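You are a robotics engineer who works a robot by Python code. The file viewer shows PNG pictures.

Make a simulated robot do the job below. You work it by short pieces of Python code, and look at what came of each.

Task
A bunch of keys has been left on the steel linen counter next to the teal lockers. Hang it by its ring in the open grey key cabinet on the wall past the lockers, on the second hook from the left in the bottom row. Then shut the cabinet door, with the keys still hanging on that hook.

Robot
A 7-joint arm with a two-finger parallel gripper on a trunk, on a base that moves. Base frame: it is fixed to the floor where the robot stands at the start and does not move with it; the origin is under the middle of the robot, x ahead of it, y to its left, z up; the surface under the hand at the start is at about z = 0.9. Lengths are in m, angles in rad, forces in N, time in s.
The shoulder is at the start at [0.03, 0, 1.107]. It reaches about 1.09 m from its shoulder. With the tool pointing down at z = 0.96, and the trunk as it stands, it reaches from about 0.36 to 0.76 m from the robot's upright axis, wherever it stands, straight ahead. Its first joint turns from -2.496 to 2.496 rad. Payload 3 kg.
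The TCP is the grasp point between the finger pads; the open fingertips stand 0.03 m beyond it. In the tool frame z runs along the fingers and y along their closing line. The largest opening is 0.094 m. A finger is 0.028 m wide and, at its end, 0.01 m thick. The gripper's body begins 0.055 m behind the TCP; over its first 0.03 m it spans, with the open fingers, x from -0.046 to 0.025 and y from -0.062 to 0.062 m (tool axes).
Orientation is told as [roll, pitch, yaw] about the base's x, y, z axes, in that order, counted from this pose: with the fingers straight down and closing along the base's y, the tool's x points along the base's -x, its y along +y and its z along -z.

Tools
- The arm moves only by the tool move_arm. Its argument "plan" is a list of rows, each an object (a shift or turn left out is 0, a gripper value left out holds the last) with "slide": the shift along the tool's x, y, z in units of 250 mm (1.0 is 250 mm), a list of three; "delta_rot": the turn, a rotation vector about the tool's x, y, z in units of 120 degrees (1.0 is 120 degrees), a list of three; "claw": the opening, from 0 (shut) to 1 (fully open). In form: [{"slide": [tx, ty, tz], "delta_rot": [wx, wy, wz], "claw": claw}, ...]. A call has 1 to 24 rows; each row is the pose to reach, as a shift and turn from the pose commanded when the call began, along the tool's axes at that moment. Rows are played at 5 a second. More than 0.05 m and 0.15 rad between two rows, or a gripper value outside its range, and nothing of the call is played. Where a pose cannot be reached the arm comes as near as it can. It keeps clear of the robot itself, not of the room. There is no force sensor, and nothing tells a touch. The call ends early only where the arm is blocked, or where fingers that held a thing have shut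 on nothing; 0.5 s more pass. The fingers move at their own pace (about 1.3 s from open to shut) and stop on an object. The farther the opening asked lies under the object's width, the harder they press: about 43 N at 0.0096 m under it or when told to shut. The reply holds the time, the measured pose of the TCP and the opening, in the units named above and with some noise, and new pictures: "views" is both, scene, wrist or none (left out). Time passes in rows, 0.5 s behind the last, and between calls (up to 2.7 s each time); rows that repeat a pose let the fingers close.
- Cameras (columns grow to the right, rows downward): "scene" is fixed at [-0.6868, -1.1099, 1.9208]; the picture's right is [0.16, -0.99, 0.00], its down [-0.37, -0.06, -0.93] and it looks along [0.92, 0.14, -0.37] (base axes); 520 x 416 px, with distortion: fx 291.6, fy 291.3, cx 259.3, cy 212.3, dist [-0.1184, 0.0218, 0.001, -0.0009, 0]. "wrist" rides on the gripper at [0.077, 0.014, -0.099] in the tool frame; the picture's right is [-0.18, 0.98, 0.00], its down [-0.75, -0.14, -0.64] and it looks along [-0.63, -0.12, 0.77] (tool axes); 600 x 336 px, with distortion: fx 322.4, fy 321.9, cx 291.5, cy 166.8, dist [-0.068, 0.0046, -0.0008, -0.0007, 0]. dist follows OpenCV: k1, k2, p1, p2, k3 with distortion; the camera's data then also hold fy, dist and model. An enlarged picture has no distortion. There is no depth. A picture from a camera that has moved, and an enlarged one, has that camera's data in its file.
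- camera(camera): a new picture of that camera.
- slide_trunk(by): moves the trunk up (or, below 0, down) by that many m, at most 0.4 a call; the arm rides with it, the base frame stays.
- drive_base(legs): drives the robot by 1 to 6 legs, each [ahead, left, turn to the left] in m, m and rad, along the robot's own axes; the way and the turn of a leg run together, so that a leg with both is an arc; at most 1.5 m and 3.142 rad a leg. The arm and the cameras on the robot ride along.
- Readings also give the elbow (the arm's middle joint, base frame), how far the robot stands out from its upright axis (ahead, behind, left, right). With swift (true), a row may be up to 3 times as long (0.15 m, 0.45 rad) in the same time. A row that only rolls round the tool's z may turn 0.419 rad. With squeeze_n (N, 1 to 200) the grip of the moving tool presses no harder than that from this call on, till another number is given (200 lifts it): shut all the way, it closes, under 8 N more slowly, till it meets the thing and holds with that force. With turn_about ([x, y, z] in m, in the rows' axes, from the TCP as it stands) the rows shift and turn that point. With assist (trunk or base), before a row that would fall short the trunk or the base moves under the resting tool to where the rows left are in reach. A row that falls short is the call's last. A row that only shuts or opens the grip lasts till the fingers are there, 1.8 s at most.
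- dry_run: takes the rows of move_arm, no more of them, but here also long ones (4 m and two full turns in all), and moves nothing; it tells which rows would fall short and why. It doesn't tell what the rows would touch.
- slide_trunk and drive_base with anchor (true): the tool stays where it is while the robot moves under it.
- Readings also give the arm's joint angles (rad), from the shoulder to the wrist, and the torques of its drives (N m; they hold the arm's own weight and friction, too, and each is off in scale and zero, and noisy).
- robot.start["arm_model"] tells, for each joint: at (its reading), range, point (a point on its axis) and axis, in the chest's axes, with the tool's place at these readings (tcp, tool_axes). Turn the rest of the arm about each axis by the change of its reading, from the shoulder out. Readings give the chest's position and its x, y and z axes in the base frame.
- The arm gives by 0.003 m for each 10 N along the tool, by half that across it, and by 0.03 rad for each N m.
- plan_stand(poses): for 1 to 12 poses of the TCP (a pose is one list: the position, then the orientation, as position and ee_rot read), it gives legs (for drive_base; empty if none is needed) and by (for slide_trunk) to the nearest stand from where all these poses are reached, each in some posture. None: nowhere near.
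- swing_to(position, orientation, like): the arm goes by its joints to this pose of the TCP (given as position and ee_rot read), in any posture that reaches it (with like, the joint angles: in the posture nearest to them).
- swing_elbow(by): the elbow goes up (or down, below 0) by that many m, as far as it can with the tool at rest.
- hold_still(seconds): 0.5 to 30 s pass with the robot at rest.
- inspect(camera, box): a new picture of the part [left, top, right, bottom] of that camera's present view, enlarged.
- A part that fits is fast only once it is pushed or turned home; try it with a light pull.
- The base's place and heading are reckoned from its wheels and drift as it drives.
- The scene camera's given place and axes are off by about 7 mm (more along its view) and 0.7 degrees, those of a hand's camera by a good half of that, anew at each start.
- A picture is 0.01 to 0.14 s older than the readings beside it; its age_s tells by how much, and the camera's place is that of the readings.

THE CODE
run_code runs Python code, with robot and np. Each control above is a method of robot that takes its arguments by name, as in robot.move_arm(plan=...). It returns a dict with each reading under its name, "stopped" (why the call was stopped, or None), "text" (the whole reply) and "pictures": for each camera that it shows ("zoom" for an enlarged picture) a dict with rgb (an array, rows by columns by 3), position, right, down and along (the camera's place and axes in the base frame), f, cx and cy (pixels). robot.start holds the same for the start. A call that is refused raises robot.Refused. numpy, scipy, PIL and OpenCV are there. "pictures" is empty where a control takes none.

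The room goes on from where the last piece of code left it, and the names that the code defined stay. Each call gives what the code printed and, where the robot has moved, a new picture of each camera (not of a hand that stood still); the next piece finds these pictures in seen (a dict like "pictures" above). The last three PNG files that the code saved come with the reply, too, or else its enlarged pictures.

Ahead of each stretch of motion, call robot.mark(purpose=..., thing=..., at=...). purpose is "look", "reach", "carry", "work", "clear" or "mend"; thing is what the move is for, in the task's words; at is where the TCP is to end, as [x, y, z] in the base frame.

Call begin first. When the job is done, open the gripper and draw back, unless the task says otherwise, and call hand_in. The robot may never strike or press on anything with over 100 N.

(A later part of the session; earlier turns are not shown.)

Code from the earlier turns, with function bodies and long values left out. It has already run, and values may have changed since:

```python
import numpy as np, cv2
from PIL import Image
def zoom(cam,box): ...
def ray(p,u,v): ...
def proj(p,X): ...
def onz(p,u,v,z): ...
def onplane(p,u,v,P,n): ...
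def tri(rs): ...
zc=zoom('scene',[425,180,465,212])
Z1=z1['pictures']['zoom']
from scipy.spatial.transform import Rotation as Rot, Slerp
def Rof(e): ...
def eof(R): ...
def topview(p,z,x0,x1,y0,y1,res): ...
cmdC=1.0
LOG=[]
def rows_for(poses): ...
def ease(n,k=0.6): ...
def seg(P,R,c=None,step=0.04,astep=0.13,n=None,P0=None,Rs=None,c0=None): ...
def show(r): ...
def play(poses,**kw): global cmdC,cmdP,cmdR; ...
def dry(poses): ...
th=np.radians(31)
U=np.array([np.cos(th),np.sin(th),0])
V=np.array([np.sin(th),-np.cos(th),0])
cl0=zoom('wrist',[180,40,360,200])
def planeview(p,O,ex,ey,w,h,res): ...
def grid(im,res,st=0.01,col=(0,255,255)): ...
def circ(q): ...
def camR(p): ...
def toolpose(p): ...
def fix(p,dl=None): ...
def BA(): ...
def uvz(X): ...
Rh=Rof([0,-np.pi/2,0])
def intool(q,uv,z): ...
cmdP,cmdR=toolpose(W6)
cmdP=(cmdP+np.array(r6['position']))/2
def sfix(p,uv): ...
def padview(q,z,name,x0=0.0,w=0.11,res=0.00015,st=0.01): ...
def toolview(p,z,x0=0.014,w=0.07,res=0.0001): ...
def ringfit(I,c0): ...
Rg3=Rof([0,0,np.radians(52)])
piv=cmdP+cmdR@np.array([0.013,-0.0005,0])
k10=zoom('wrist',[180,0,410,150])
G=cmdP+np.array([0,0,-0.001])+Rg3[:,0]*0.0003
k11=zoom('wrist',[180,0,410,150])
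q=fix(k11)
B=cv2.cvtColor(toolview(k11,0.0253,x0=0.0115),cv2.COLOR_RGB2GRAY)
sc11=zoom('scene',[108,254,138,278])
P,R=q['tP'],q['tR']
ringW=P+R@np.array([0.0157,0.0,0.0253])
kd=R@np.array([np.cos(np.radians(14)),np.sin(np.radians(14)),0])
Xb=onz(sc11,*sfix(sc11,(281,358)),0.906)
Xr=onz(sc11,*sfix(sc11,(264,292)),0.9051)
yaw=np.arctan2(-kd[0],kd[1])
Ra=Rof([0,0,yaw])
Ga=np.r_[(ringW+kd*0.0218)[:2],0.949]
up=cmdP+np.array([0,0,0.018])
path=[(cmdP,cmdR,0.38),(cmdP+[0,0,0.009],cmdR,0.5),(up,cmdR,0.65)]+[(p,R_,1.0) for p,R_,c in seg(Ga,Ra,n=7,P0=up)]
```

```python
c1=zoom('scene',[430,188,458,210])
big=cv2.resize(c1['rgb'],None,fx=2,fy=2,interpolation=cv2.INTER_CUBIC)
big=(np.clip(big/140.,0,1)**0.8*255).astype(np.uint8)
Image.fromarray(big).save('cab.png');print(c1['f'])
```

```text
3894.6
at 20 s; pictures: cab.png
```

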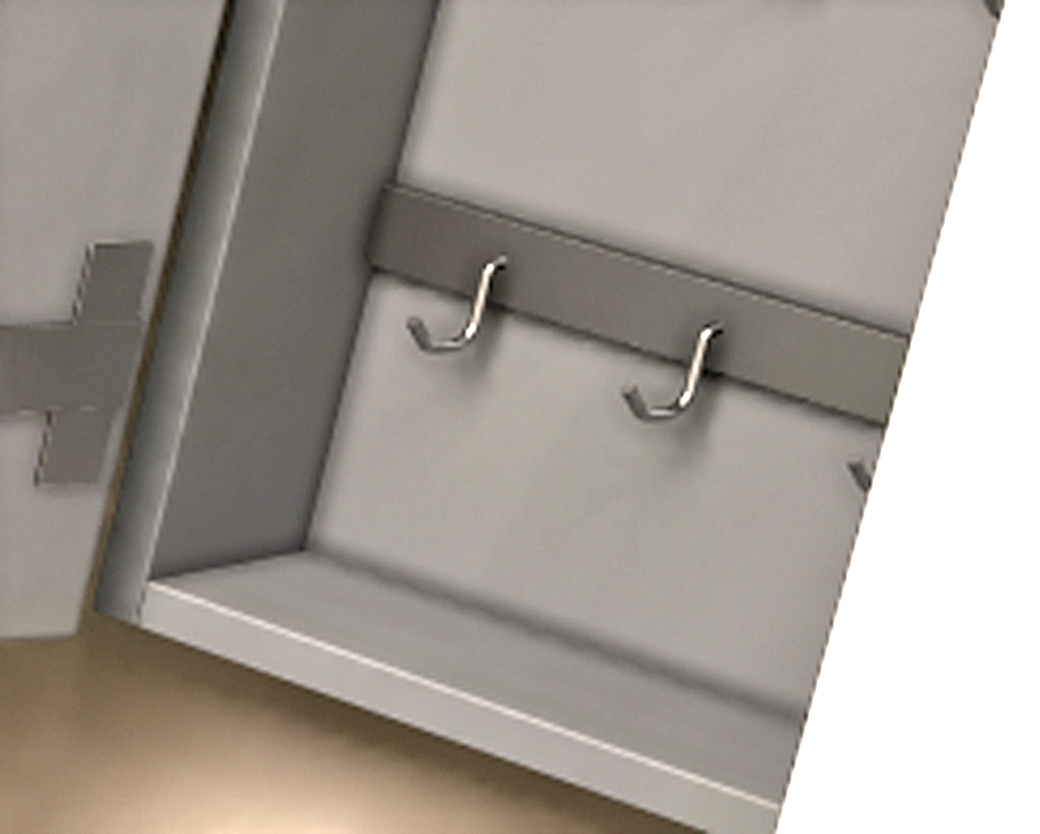

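```python
h=lambda u,v:((u-0.5)/2,(v-0.5)/2)
bl=onplane(c1,*h(305,549),V*2.4237,V);print('bl',uvz(bl))
print('front',uvz(onplane(c1,*h(150,581),bl,U)))
rl=onplane(c1,*h(363,263),bl,U);print('rail front low',uvz(rl),uvz(onplane(c1,*h(383,185),bl,U)),uvz(onplane(c1,*h(395,181),bl,U)))
rt=onplane(c1,*h(720,328),rl,V);print('root',uvz(rt),uvz(onplane(c1,*h(503,261),rl,V)))
for n,uv in dict(stemtop=(708,331),bend=(689,398),b2=(676,411),low=(645,416),tip=(629,393)).items(): print(n,uvz(onplane(c1,*h(*uv),rt,U)))
```

```text
bl [0.0569 2.4237 1.2612]
front [0.0569 2.37   1.2602]
rail front low [0.0569 2.4185 1.3361] [0.0569 2.4186 1.356 ] [0.0569 2.4226 1.3565]
root [-0.03    2.4185  1.3462] [0.0236 2.4185 1.3466]
stemtop [-0.03    2.4145  1.3459]
bend [-0.03    2.4142  1.3294]
b2 [-0.03    2.4108  1.3267]
low [-0.03    2.4002  1.3268]
tip [-0.03    2.3923  1.3335]
at 20 s; pictures: none, as the robot has not moved
```

```python
kd=R@np.array([np.cos(np.radians(-15.5)),np.sin(np.radians(-15.5)),0])
Xk=onz(sc11,*sfix(sc11,(350,323)),0.9089);print(Xk,(Xk-Xr)/np.linalg.norm(Xk-Xr),kd)
yaw=np.arctan2(kd[0],-kd[1]);print(np.degrees(yaw))
Ra=Rof([0,0,yaw]);Ga=np.r_[(ringW+kd*0.0218)[:2],0.950]
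qc=fix(cl0);e1=onz(qc,442,214,0.912);e2=onz(qc,287,30,0.905)
print(Ga,e1,e2,Ra.T@(e1-Ga),Ra.T@(e2-Ga))
path=[(cmdP,cmdR,0.38),(cmdP+[0,0,0.009],cmdR,0.5),(up,cmdR,0.65)]+[(p,R_,0.92) for p,R_,c in seg(Ga,Ra,n=12,P0=up)]
print(robot.dry_run(plan=rows_for(path+[(Ga-[0,0,0.019],Ra,None)]))['text'])
```

```text
[ 0.6709 -0.065   0.9089] [-0.3557 -0.9326  0.0613] [-0.3852 -0.9228 -0.005 ]
-22.65375846306551
[ 0.6807 -0.0326  0.95  ] [ 0.7357 -0.0923  0.912 ] [ 0.6038 -0.163   0.905 ] [-0.0737 -0.0339  0.038 ] [ 0.0208 -0.15    0.045 ]
every row is in reach
at 20 s; pictures: scene, wrist
```

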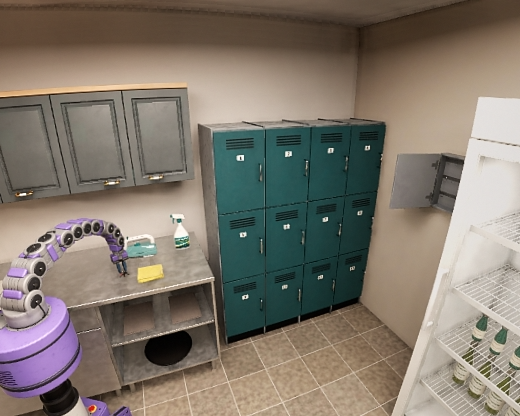

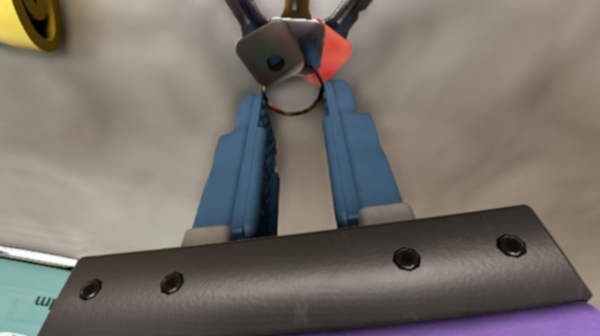

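```python
robot.mark(purpose='mend',thing='bunch of keys',at=[Ga[0],Ga[1],0.931])
r12=play(path,squeeze_n=200,views='wrist')
k12=zoom('wrist',[150,20,450,190]);q=fix(k12);print(q['tP'],eof(q['tR']))
padview(q,q['tP'][2]-0.907,'top12.png',0.01)
```

```text
stopped None
time 23.2
position [0.6828, -0.0322, 0.9498]
ee_rot [0.001, -0.002, -0.397]
gripper_width 0.0866
joint angles [-0.213, 0.428, 0.201, 0.199, -0.127, 0.346, 0.288]
joint torques [-0.01, -20.63, -0.56, -4.23, 0.0, 0.07, -0.22]
elbow [0.5004, -0.014, 1.3279]
robot x, y, heading [0.0028, 0.0019, 0.002]
trunk travel left (down, up) [-0.199, 0.191]
stands out [0.738, 0.265, 0.238, 0.235]
err [ 0.0021  0.0004 -0.0002] [ 0.0002 -0.0022 -0.0016]
[ 0.6827 -0.0312  0.9496] [ 0.0021 -0.0045 -0.3988]
at 23 s; pictures: scene, wrist, top12.png
```

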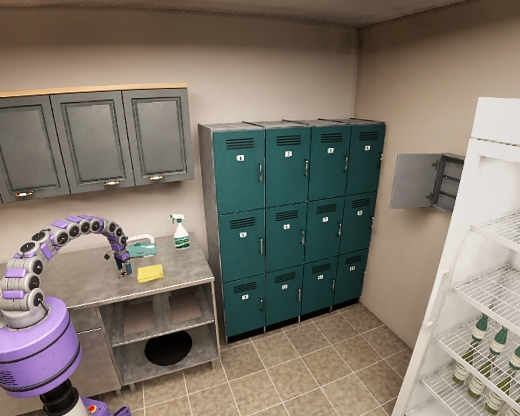

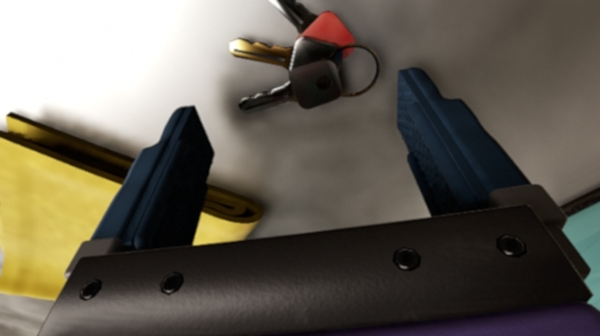

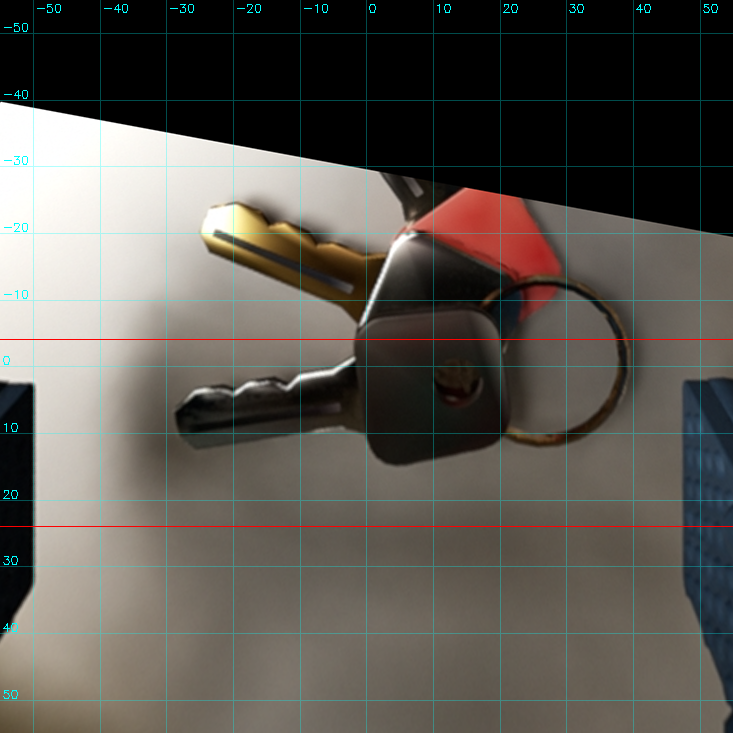

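```python
P,R=q['tP'],q['tR']
Rb=Rof([0,0,yaw+np.radians(7.8)])
Gb=cmdP+R@np.array([0.007,0.0058,0]);Gb[2]=0.931
path=seg(Gb,Rb,0.86,n=5)
path=[(np.r_[(cmdP+(Gb-cmdP)*t)[:2],p[2]],R_,c) for (p,R_,c),t in zip(path,(0.3,0.7,0.95,1,1))]
r13=play(path,views='wrist')
k13=zoom('wrist',[150,20,450,190]);q=fix(k13);print(q['tP'],eof(q['tR']))
padview(q,0.024,'top13.png',0.01)
```

```text
stopped None
time 24.8
position [0.6763, -0.0247, 0.9321]
ee_rot [-0.001, -0.005, -0.257]
gripper_width 0.0803
joint angles [-0.199, 0.433, 0.182, 0.211, -0.117, 0.326, 0.168]
joint torques [0.26, -20.51, 0.43, -4.8, -0.06, 0.0, -0.14]
elbow [0.5032, -0.0111, 1.3224]
robot x, y, heading [0.0028, 0.0019, 0.002]
trunk travel left (down, up) [-0.199, 0.191]
stands out [0.731, 0.265, 0.238, 0.235]
err [-0.0002 -0.0001  0.0011] [-0.0022 -0.0046  0.0022]
[ 0.6761 -0.024   0.9322] [-0.0005 -0.0054 -0.2607]
at 25 s; pictures: scene, wrist, top13.png
```

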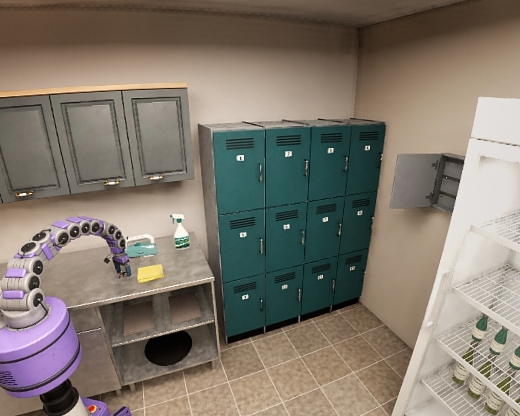

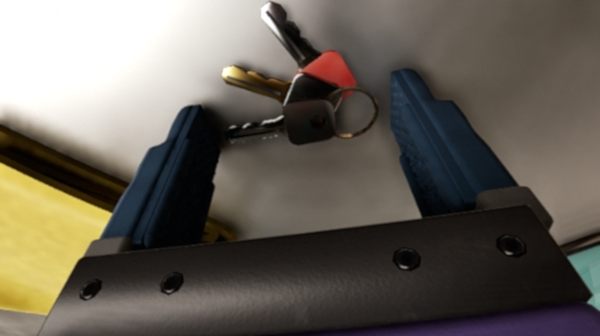

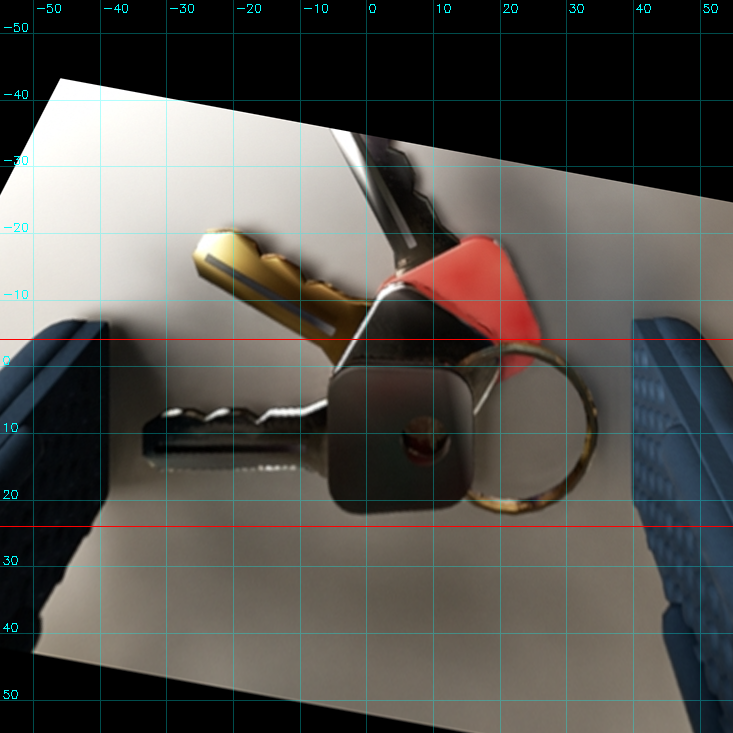

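```python
G=cmdP+np.array([0,0,-0.0006])
r14=play([(G,Rb,0.82),(G,Rb,0.0)],squeeze_n=16)
k14=zoom('wrist',[150,0,450,170])
if 0.064<r14['gripper_width']<0.074:
    robot.mark(purpose='carry',thing='bunch of keys',at=(G+[-0.004,0,0.03]).tolist())
    r15=play([(G+[0,0,0.005],Rb,None),(G+[-0.001,0,0.015],Rb,None),(G+[-0.003,0,0.025],Rb,None),(G+[-0.004,0,0.03],Rb,None)])
    k15=zoom('wrist',[150,0,450,170]);sc15=zoom('scene',[108,250,144,279])
```

```text
stopped None
time 26.7
position [0.6772, -0.0249, 0.9319]
ee_rot [0.0, -0.005, -0.258]
gripper_width 0.0689
joint angles [-0.199, 0.433, 0.182, 0.209, -0.115, 0.328, 0.168]
joint torques [1.04, -14.3, 0.4, -8.61, -0.19, 2.31, -0.2]
elbow [0.5006, -0.0103, 1.3172]
robot x, y, heading [0.0028, 0.0019, 0.002]
trunk travel left (down, up) [-0.199, 0.191]
stands out [0.732, 0.265, 0.238, 0.235]
err [ 0.0007 -0.0003  0.0015] [-0.0013 -0.0048  0.0012]
stopped None
time 28.0
position [0.6728, -0.0259, 0.96]
ee_rot [0.004, 0.001, -0.256]
gripper_width 0.0689
joint angles [-0.188, 0.41, 0.182, 0.222, -0.136, 0.337, 0.176]
joint torques [-0.43, -23.07, -0.32, -0.36, 0.08, -1.58, -0.14]
elbow [0.496, -0.0156, 1.3437]
robot x, y, heading [0.0028, 0.0019, 0.002]
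trunk travel left (down, up) [-0.199, 0.191]
stands out [0.728, 0.265, 0.238, 0.235]
err [ 0.0003 -0.0013 -0.0004] [ 0.0041 -0.0001  0.0032]
at 28 s; pictures: scene, wrist, 095_zoom.png, 097_zoom.png, 098_zoom.png
```

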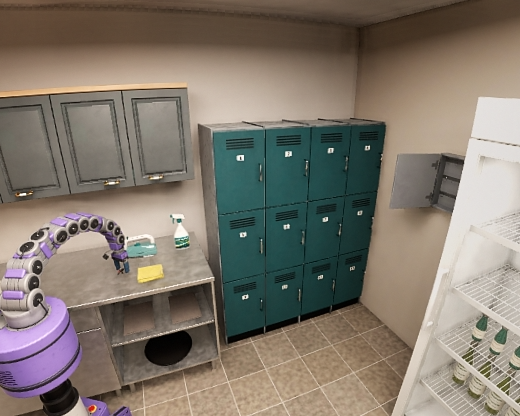

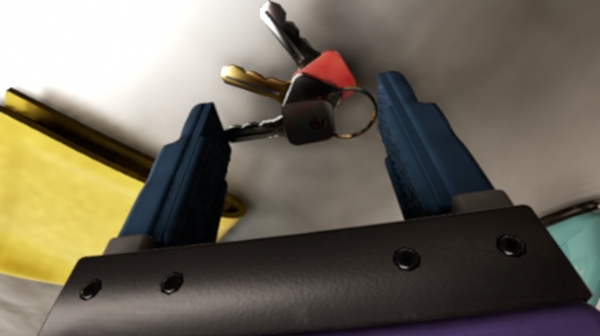

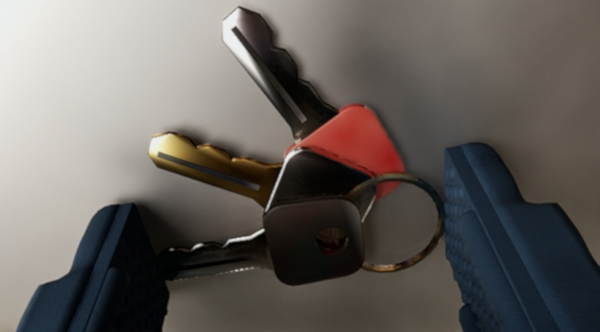

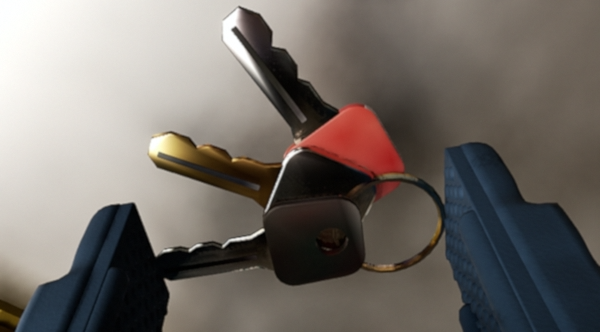

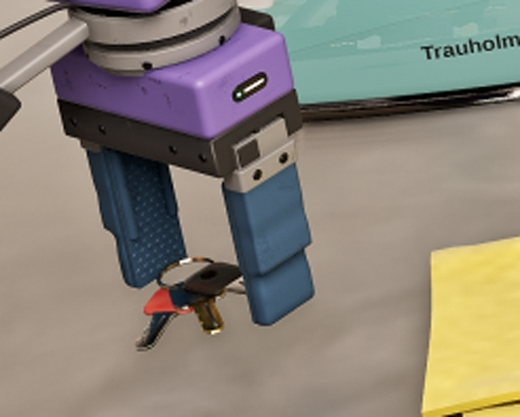

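```python
def play(poses,**kw):
    global cmdP,cmdR,cmdC
    r=robot.move_arm(plan=rows_for(poses),**kw)
    cmdP=np.array(poses[-1][0],float);cmdR=poses[-1][1]
    cs=[p[2] for p in poses if p[2] is not None]
    if cs: cmdC=cs[-1]
    LOG.append(r);show(r)
    print('err',np.array(r['position'])-cmdP,Rot.from_matrix(Rof(r['ee_rot'])@cmdR.T).as_rotvec())
    if r['stopped']: cmdP=np.array(r['position']);cmdR=Rof(r['ee_rot'])
    print(r['text'].split('\n')[-1])
    return r
Rc=Rh@Rot.from_rotvec([0,0,np.radians(30)]).as_matrix()
path=seg([0.67,0,1.32],Rc,n=17)
t=robot.dry_run(plan=rows_for(path))['text'];print(t)
if t.startswith('every'):
    robot.mark(purpose='carry',thing='bunch of keys',at=[0.67,0,1.32])
    r16=play(path)
    k16=zoom('wrist',[150,0,450,170])
```

```text
every row is in reach
stopped None
time 31.9
position [0.6716, -0.0015, 1.3204]
ee_rot [1.568, -1.043, -1.572]
gripper_width 0.0689
joint angles [0.0, 0.127, 0.026, 0.593, -0.021, -0.394, 0.489]
joint torques [0.04, -16.1, 1.14, -5.13, -0.24, -0.9, -0.17]
elbow [0.3133, -0.0098, 1.5158]
robot x, y, heading [0.0028, 0.0019, 0.002]
trunk travel left (down, up) [-0.199, 0.191]
stands out [0.701, 0.265, 0.238, 0.235]
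err [ 0.0016 -0.0015  0.0004] [ 0.0042  0.0014 -0.0036]
chest axes: [[1.0, 0.0, -0.0021], [0.0, 1.0, -0.0005], [0.0021, 0.0005, 1.0]]
at 32 s; pictures: scene, wrist, 102_zoom.png
```

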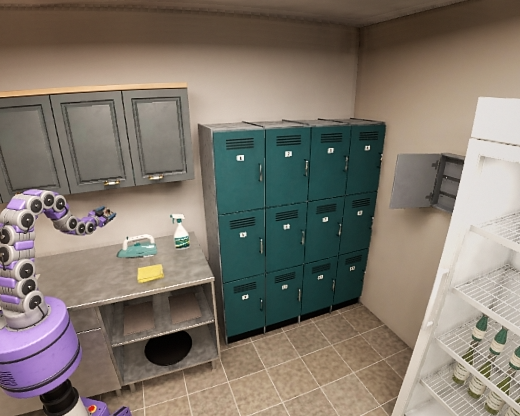

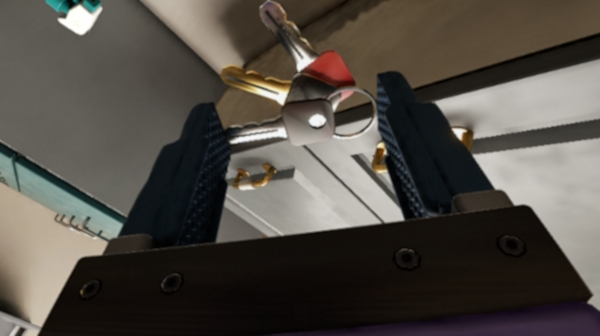

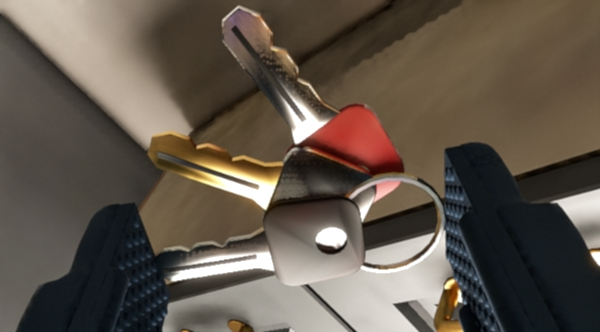

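```python
x0,y0,h0=r16['robot x, y, heading']
thd=(th-np.pi/2)-h0
M=np.array([[np.sin(thd),-(1-np.cos(thd))],[1-np.cos(thd),np.sin(thd)]])/thd
D=(U*-0.05+V*0.08)[:2]-[x0,y0]
v=np.linalg.solve(M,D);legs=[[float(v[0]),float(v[1]),float(thd)],[1.40,0,0]];print(legs)
robot.mark(purpose='carry',thing='bunch of keys',at=(U*-0.05+V*2.15+[0,0,1.32]).tolist())
r17=robot.drive_base(legs=legs);print(r17['text'])
cmdP=np.array(r17['position']);cmdR=Rof(r17['ee_rot']);print(uvz(cmdP))
sc17=zoom('scene',[380,140,480,230])
```

```text
[[0.045587042052297126, -0.08983232336781038, -1.0317442586766543], [1.4, 0, 0]]
time: 42.0
position: [1.0703, -1.8838, 1.3205]
ee_rot: [1.577, -1.05, -2.613]
gripper_width: 0.0689
joint angles: [0.002, 0.127, 0.024, 0.593, -0.023, -0.396, 0.483]
joint torques: [-0.1, -16.57, 1.11, -6.11, 0.02, -1.29, -0.21]
elbow: [0.8806, -1.5822, 1.515]
trunk travel left (down, up): [-0.199, 0.191]
robot x, y, heading: [0.7321, -1.3074, -1.038]
stands out: [0.701, 0.287, 0.27, 0.264]
chest position: [0.7321, -1.3089, 1.1914]
chest axes: [[0.5094, -0.8605, -0.0022], [0.8605, 0.5094, -0.0006], [0.0017, -0.0016, 1.0]]
[-0.0528  2.166   1.3205]
at 42 s; pictures: scene, wrist, 105_zoom.png
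```

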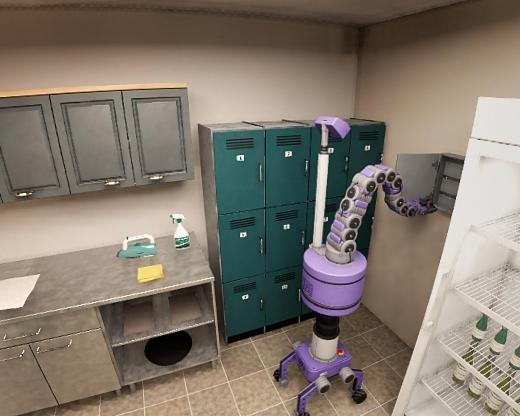

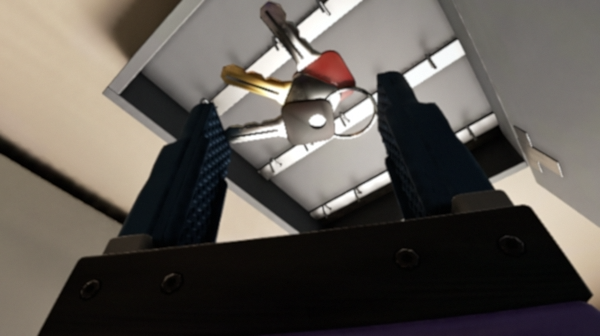

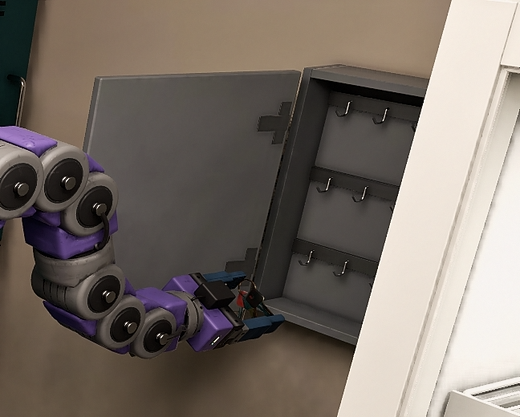

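```python
W17=seen['wrist'];q=fix(W17);print(uvz(q['tP']))
k17=zoom('wrist',[100,0,560,240]);k17b=zoom('wrist',[240,0,400,90]);k17c=zoom('wrist',[400,20,580,200]);k17d=zoom('wrist',[230,130,410,230])
sc17b=zoom('scene',[420,186,456,216])
Zv=np.array([0,0,1.])
O=U*-0.08+V*2.4185+Zv*1.43
im=planeview(q,O,-U,-Zv,0.46,0.46,0.0005);Image.fromarray(grid(im,0.0005,0.05)).save('front.png')
Image.fromarray(k17b['rgb']).save('k17b.png')
def bright(im,s=2,m=160.): return (np.clip(cv2.resize(im,None,fx=s,fy=s,interpolation=cv2.INTER_CUBIC)/m,0,1)**0.8*255).astype(np.uint8)
Image.fromarray(bright(sc17b['rgb'])).save('sc17b.png')
```

```text
[-0.0524  2.164   1.3191]
at 42 s; pictures: front.png, k17b.png, sc17b.png
```

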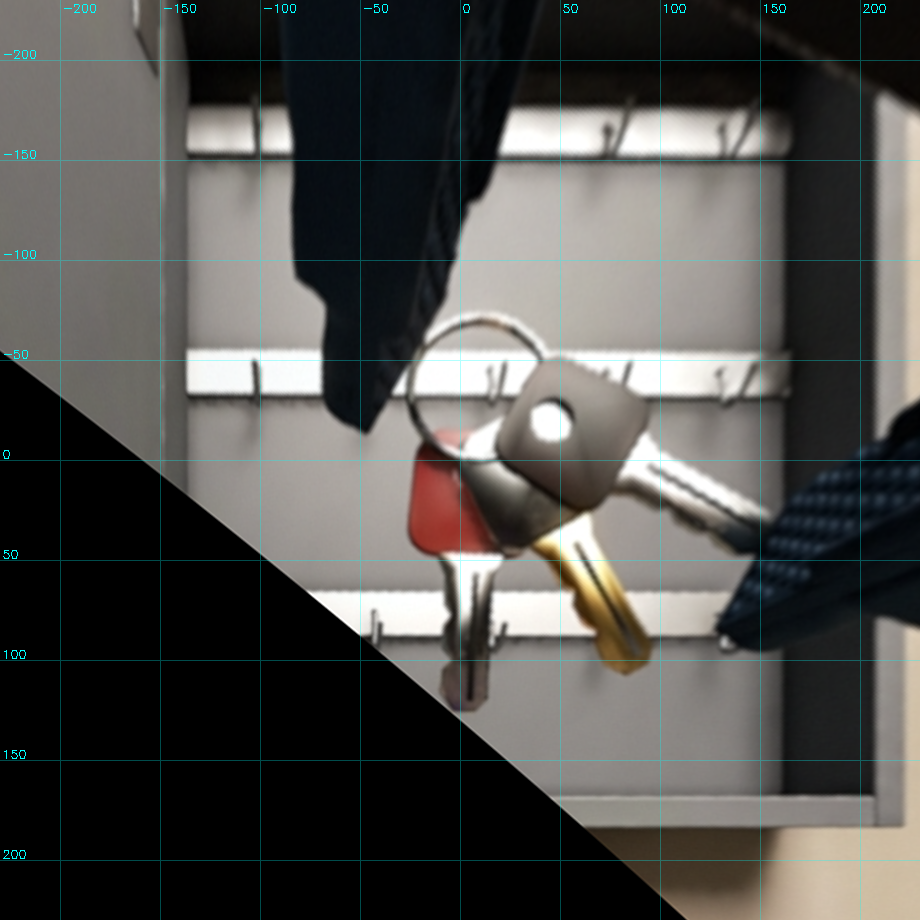

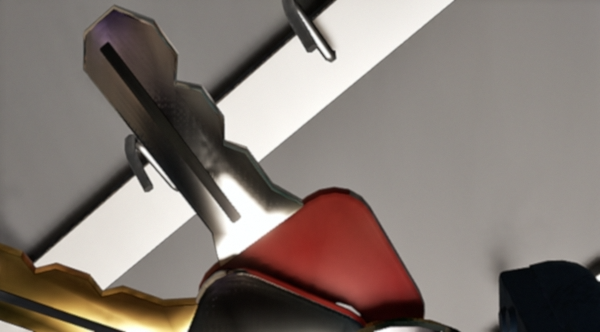

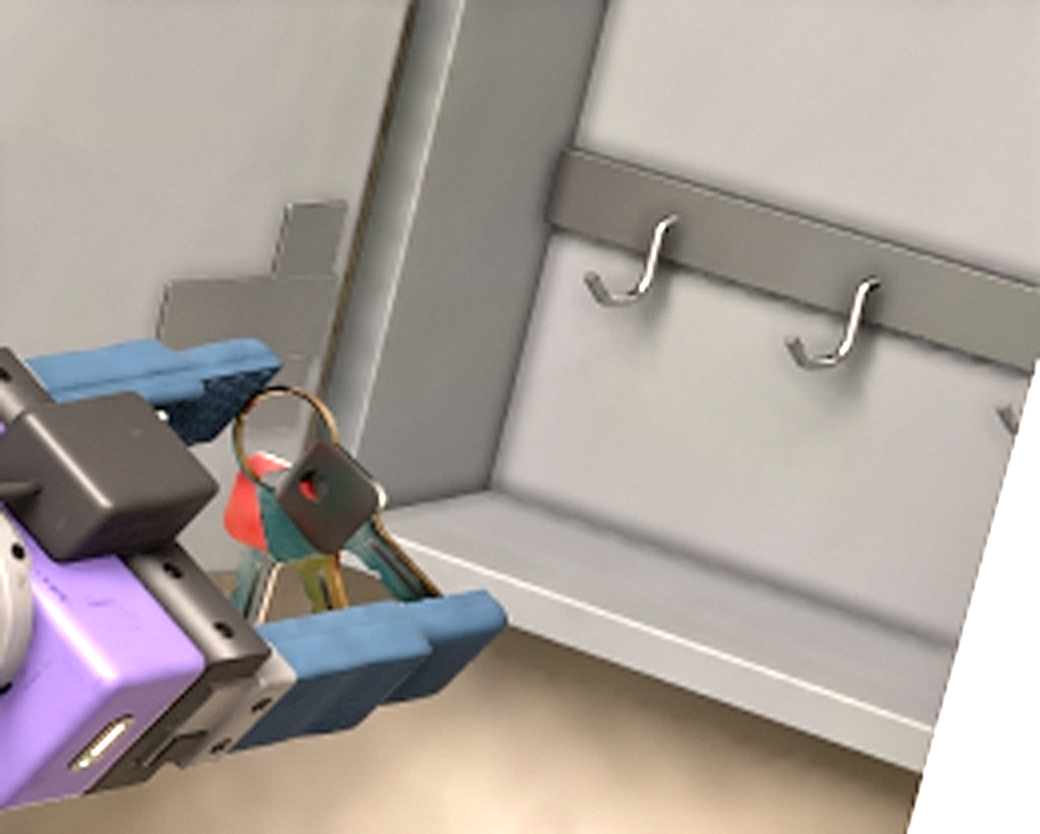

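```python
qq=fix(k16)
pts=np.array([intool(qq,uv,0.0258) for uv in [(366,267),(395,267),(424,252),(441,222),(434,196),(410,179),(385,177),(357,191)]])
c,rr,res=circ(pts[:,:2]);print(c,rr,res);ringT=np.r_[c,0.0258]
P,R=q['tP'],q['tR']
def sshift(p,X,uv):
    o,d=ray(p,*uv);e=(X-o)-d*((X-o)@d);pp=dict(p);pp['position']=o+e;return pp,e
sp,e=sshift(sc17b,P+R@ringT,h(286,437));print('shift',uvz(e))
qb=fix(k17b)
for n,a,b in (('root2',(874,283),(331,57)),('tip2',(793,345),(311,48)),('tip3',(1004,413),(148,187))):
    X,er=tri([ray(sp,*h(*a)),ray(qb,*b)]);print(n,uvz(X),er[0])
print('ring',uvz(P+R@ringT))
for nm,p in (('a',k17),('c',k17c)): Image.fromarray(bright(p['rgb'],2,255.)).save(nm+'.png')
```

```text
[-0.0004  0.0216] 0.012072599695170511 [ 0.0002 -0.0001 -0.0002  0.     -0.      0.0001  0.0002 -0.0003]
shift [ 0.0081 -0.0086 -0.0081]
root2 [-0.0347  2.3876  1.3455] 0.0009453209954250675
tip2 [-0.0351  2.362   1.3332] 0.0015134036232541807
tip3 [-0.0875  2.3628  1.3328] 0.001826908547253245
ring [-0.034   2.1899  1.3303]
at 42 s; pictures: a.png, c.png
```

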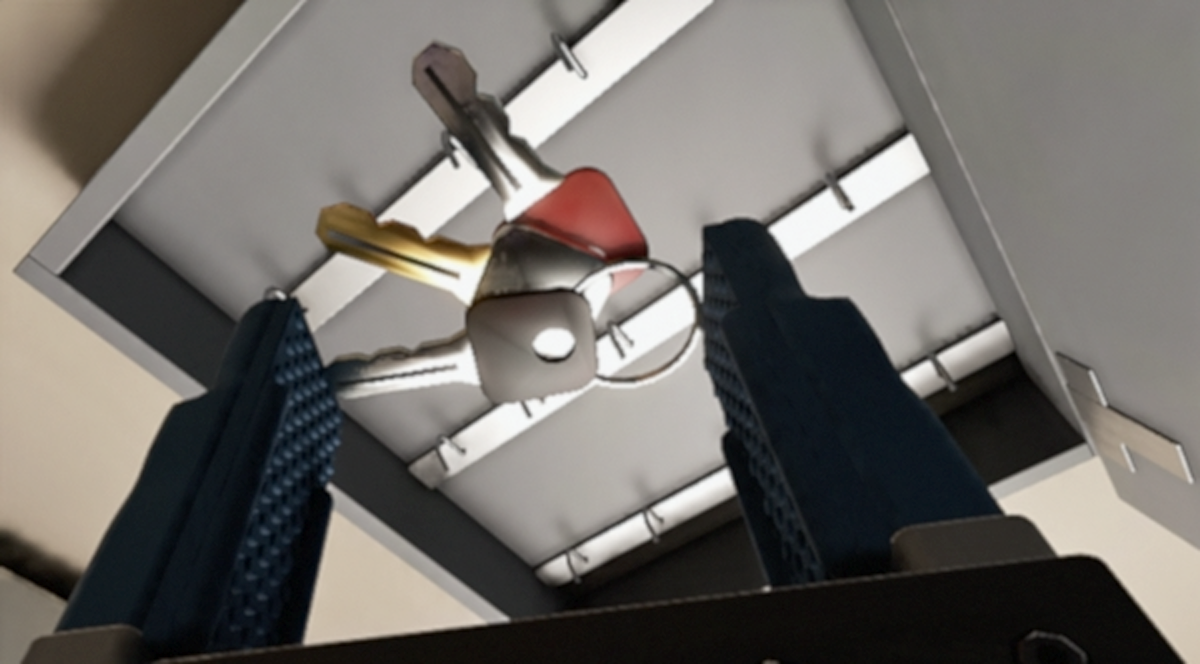

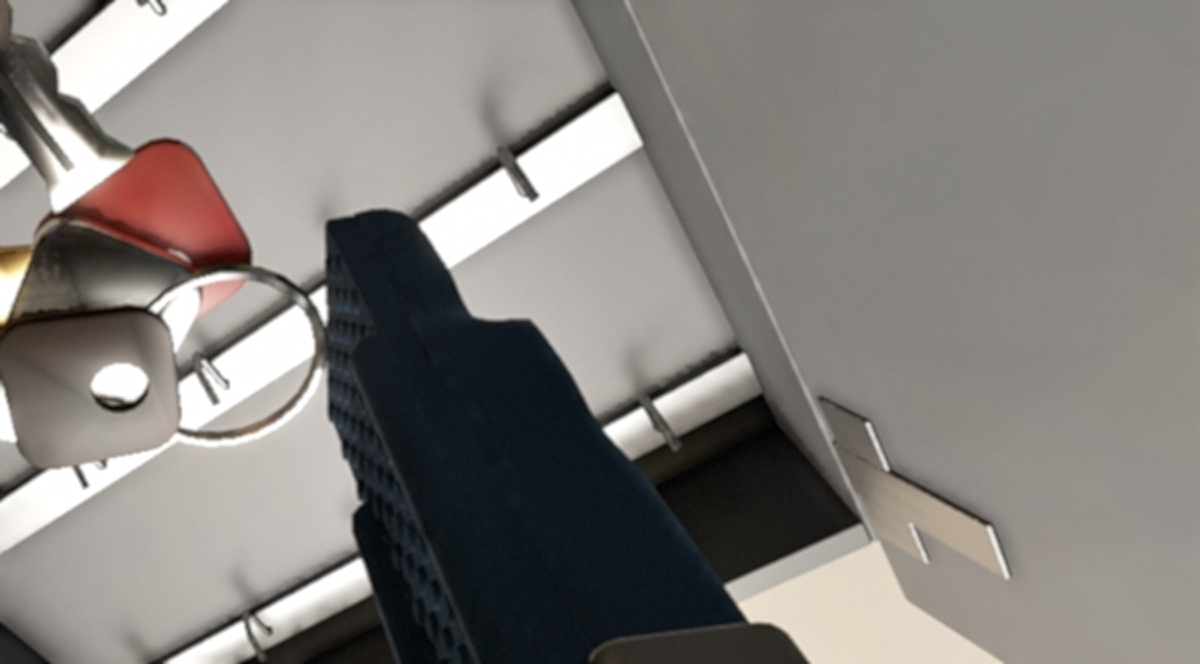

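```python
def W_(u,v,z): return U*u+V*v+Zv*z
ringNow=P+R@ringT
dlt=W_(-0.0365,2.349,1.3305)-ringNow
path=seg(cmdP+dlt,cmdR,n=8)
t=robot.dry_run(plan=rows_for(path+[(cmdP+dlt+V*0.035,cmdR,None)]))['text'];print(t)
if t.startswith('every'):
    robot.mark(purpose='carry',thing='bunch of keys',at=(cmdP+dlt+V*0.025-Zv*0.01).tolist())
    r18=play(path)
    k18=zoom('wrist',[230,20,470,170]);k18b=zoom('wrist',[305,65,395,145]);sc18=zoom('scene',[430,188,458,210])
    Image.fromarray(bright(k18['rgb'],2,255.)).save('a.png');Image.fromarray(bright(k18b['rgb'],1.5,255.)).save('b.png');Image.fromarray(bright(sc18['rgb'])).save('c.png')
    q=fix(k18);P,R=q['tP'],q['tR'];print(uvz(P+R@ringT))
```

```text
every row is in reach
stopped None
time 44.1
position [1.1495, -2.0203, 1.3191]
ee_rot [1.573, -1.055, -2.607]
gripper_width 0.0689
joint angles [-0.024, 0.253, 0.035, 0.403, -0.037, -0.267, 0.49]
joint torques [0.46, -20.21, 0.88, -6.81, -0.02, -1.24, -0.11]
elbow [0.9351, -1.6672, 1.4678]
robot x, y, heading [0.7321, -1.3074, -1.038]
trunk travel left (down, up) [-0.199, 0.191]
stands out [0.858, 0.287, 0.27, 0.264]
err [-0.0006  0.0012 -0.0016] [-0.0008  0.0053  0.0025]
chest axes: [[0.5094, -0.8605, -0.0028], [0.8605, 0.5094, -0.0005], [0.0019, -0.0022, 1.0]]
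[-0.0372  2.348   1.3296]
at 44 s; pictures: scene, wrist, a.png, b.png, c.png
```

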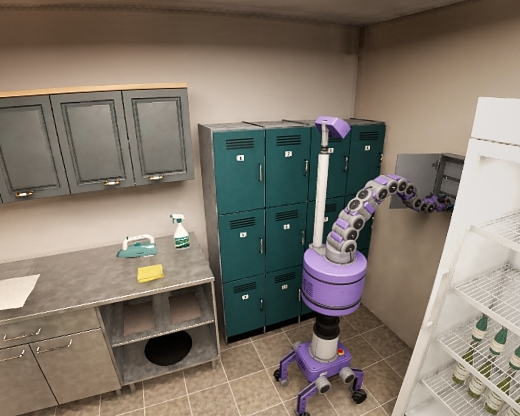

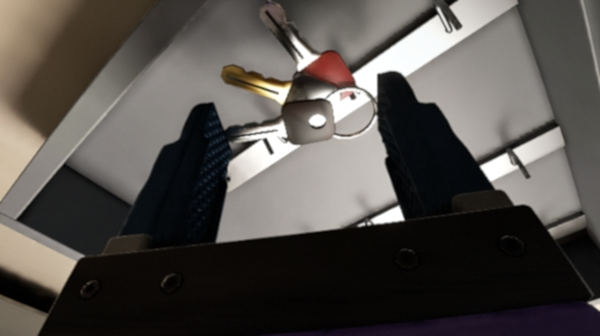

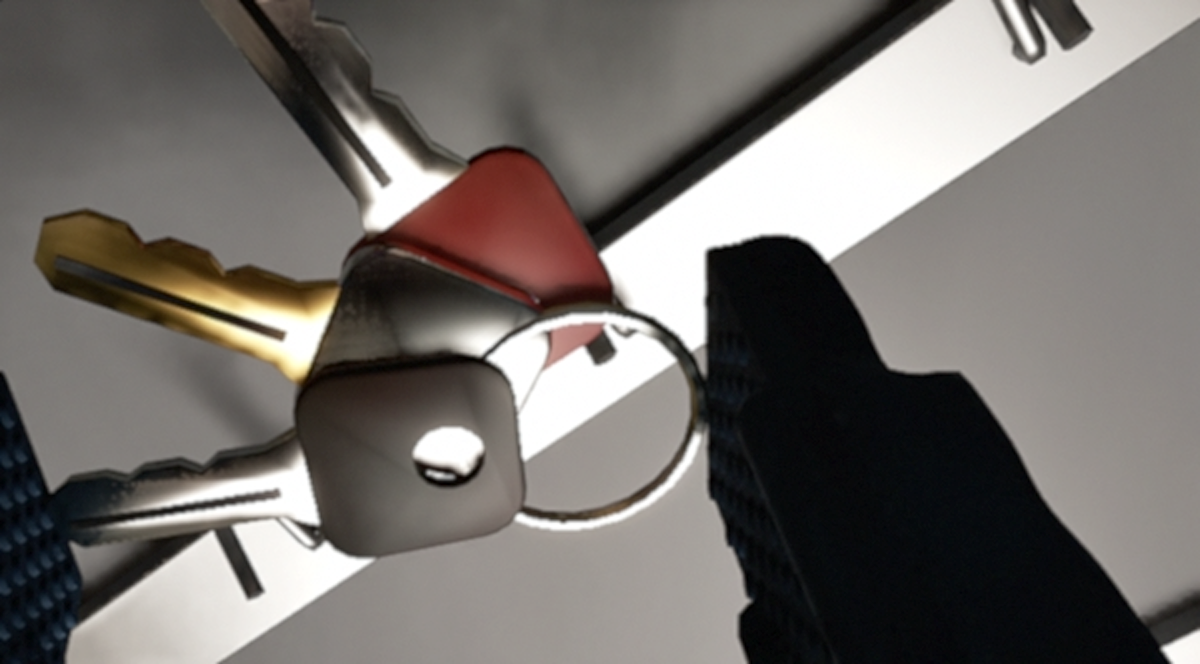

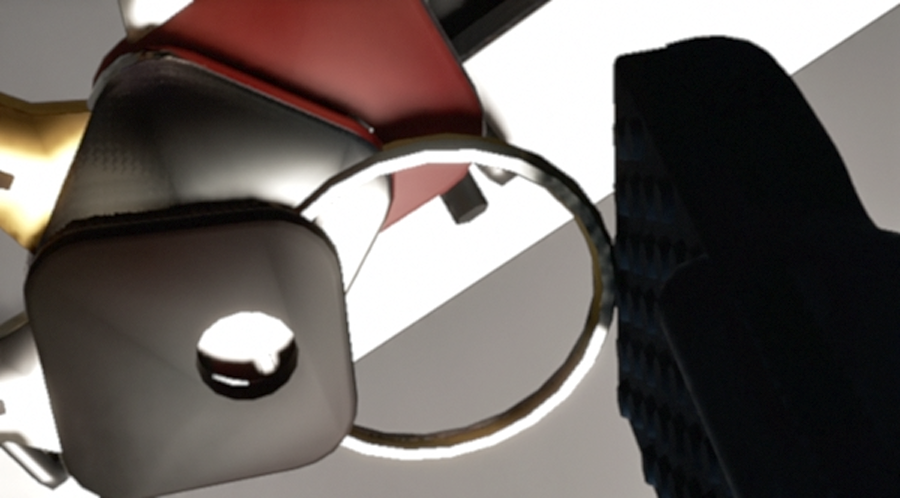

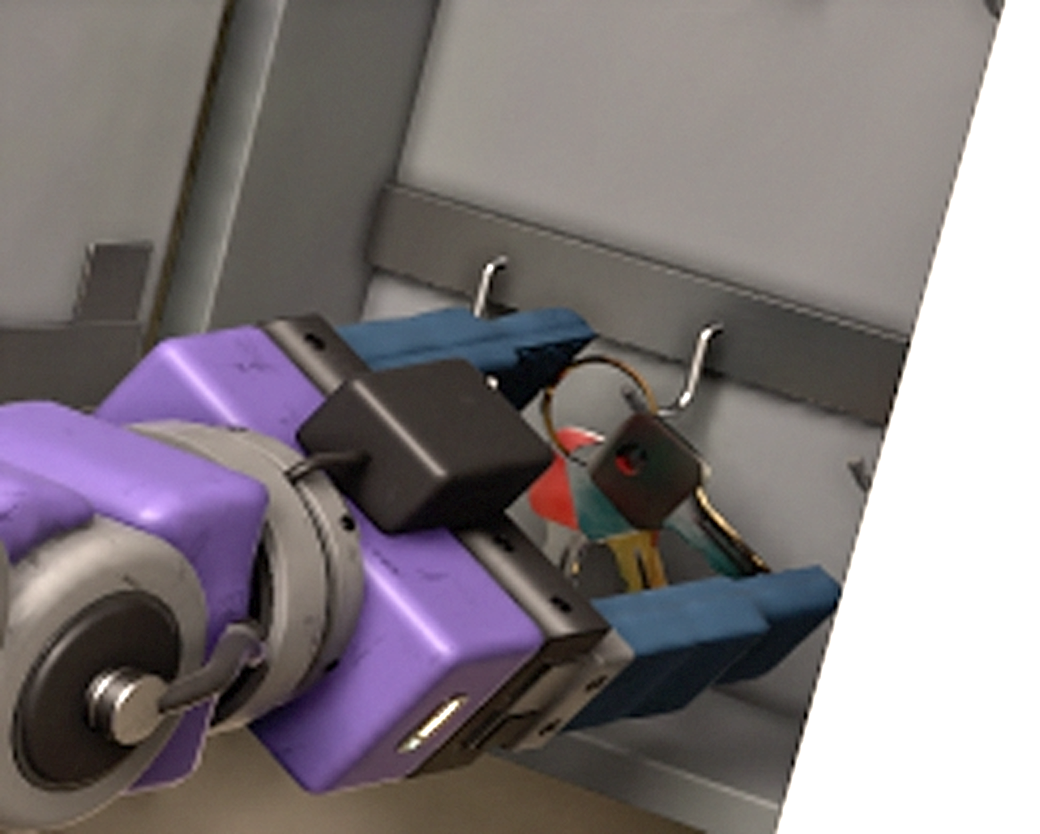

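```python
ringNow=P+R@ringT
sp,e=sshift(sc18,ringNow,h(600,412));print('shift',uvz(e))
H={}
for n,a,b in (('tip2',(629,393),(601,354)),('root2',(720,328),(622,318)),('tip3',(854,467),(255,595)),('tip1',(415,325),(1077,37)),('root1',(503,261),(1024,46))):
    X,er=tri([ray(sp,*h(*a)),ray(q,*h(*b))]);H[n]=X;print(n,uvz(X),uvz(X-ringNow),er[0])
print('wrist only',uvz(tri([ray(q,*h(601,354)),ray(qb,311,48)])[0]-ringNow))
for n,uv in dict(stemtop=(708,331),bend=(689,398),b2=(676,411),low=(645,416)).items(): print(n,uvz(onplane(sp,*h(*uv),H['tip2'],U)-ringNow))
fl=onplane(sp,*h(305,549),H['root2']+V*0.005,V);print('floor',uvz(fl),uvz(fl-ringNow))
```

```text
shift [ 0.0097 -0.0091 -0.0091]
tip2 [-0.0338  2.3613  1.3317] [0.0034 0.0134 0.0021] 0.00027541313033793555
root2 [-0.0338  2.3877  1.3438] [0.0034 0.0397 0.0142] 6.206084028744713e-05
tip3 [-0.0859  2.3615  1.3315] [-0.0487  0.0136  0.0019] 0.0012211942050216124
tip1 [0.0181 2.3605 1.3321] [0.0553 0.0125 0.0025] 5.2018271741776334e-05
root1 [0.0186 2.3872 1.3443] [0.0558 0.0393 0.0147] 0.00025613553638950795
wrist only [0.0022 0.0213 0.0067]
stemtop [0.0034 0.0357 0.0141]
bend [ 0.0034  0.0354 -0.0022]
b2 [ 0.0034  0.032  -0.005 ]
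low [ 0.0034  0.0215 -0.0048]
floor [0.052  2.3927 1.26  ] [ 0.0892  0.0447 -0.0696]
at 44 s; pictures: none, as the robot has not moved
```

```python
wp=[(1.5,5,0),(2,10,0),(2,14,-1),(2.5,18,-4),(2.5,22,-7.5),(2.5,25,-9.5)]
r19=play([(cmdP+W_(*np.array(w)/1000),cmdR,None) for w in wp])
def look():
    a=zoom('wrist',[230,0,470,150]);b=zoom('wrist',[305,65,395,145]);c=zoom('scene',[430,188,458,210])
    Image.fromarray(bright(a['rgb'],2,255.)).save('a.png');Image.fromarray(bright(b['rgb'],2,255.)).save('b.png');Image.fromarray(bright(c['rgb'])).save('c.png')
    return a,b,c
k19,k19b,sc19=look()
q=fix(k19);P,R=q['tP'],q['tR'];print(uvz(P+R@ringT))
```

```text
stopped None
time 45.7
position [1.1633, -2.0416, 1.3092]
ee_rot [1.571, -1.053, -2.606]
gripper_width 0.0689
joint angles [-0.033, 0.283, 0.035, 0.367, -0.033, -0.25, 0.494]
joint torques [0.21, -22.14, 0.95, -7.27, -0.01, -1.2, -0.15]
elbow [0.9468, -1.6822, 1.4464]
robot x, y, heading [0.7321, -1.3074, -1.038]
trunk travel left (down, up) [-0.199, 0.191]
stands out [0.884, 0.287, 0.27, 0.264]
err [-0.0018  0.     -0.002 ] [0.001  0.0041 0.0018]
chest axes: [[0.5094, -0.8605, -0.003], [0.8605, 0.5094, -0.0006], [0.002, -0.0022, 1.0]]
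[-0.033   2.3742  1.3192]
at 46 s; pictures: scene, wrist, a.png, b.png, c.png
```

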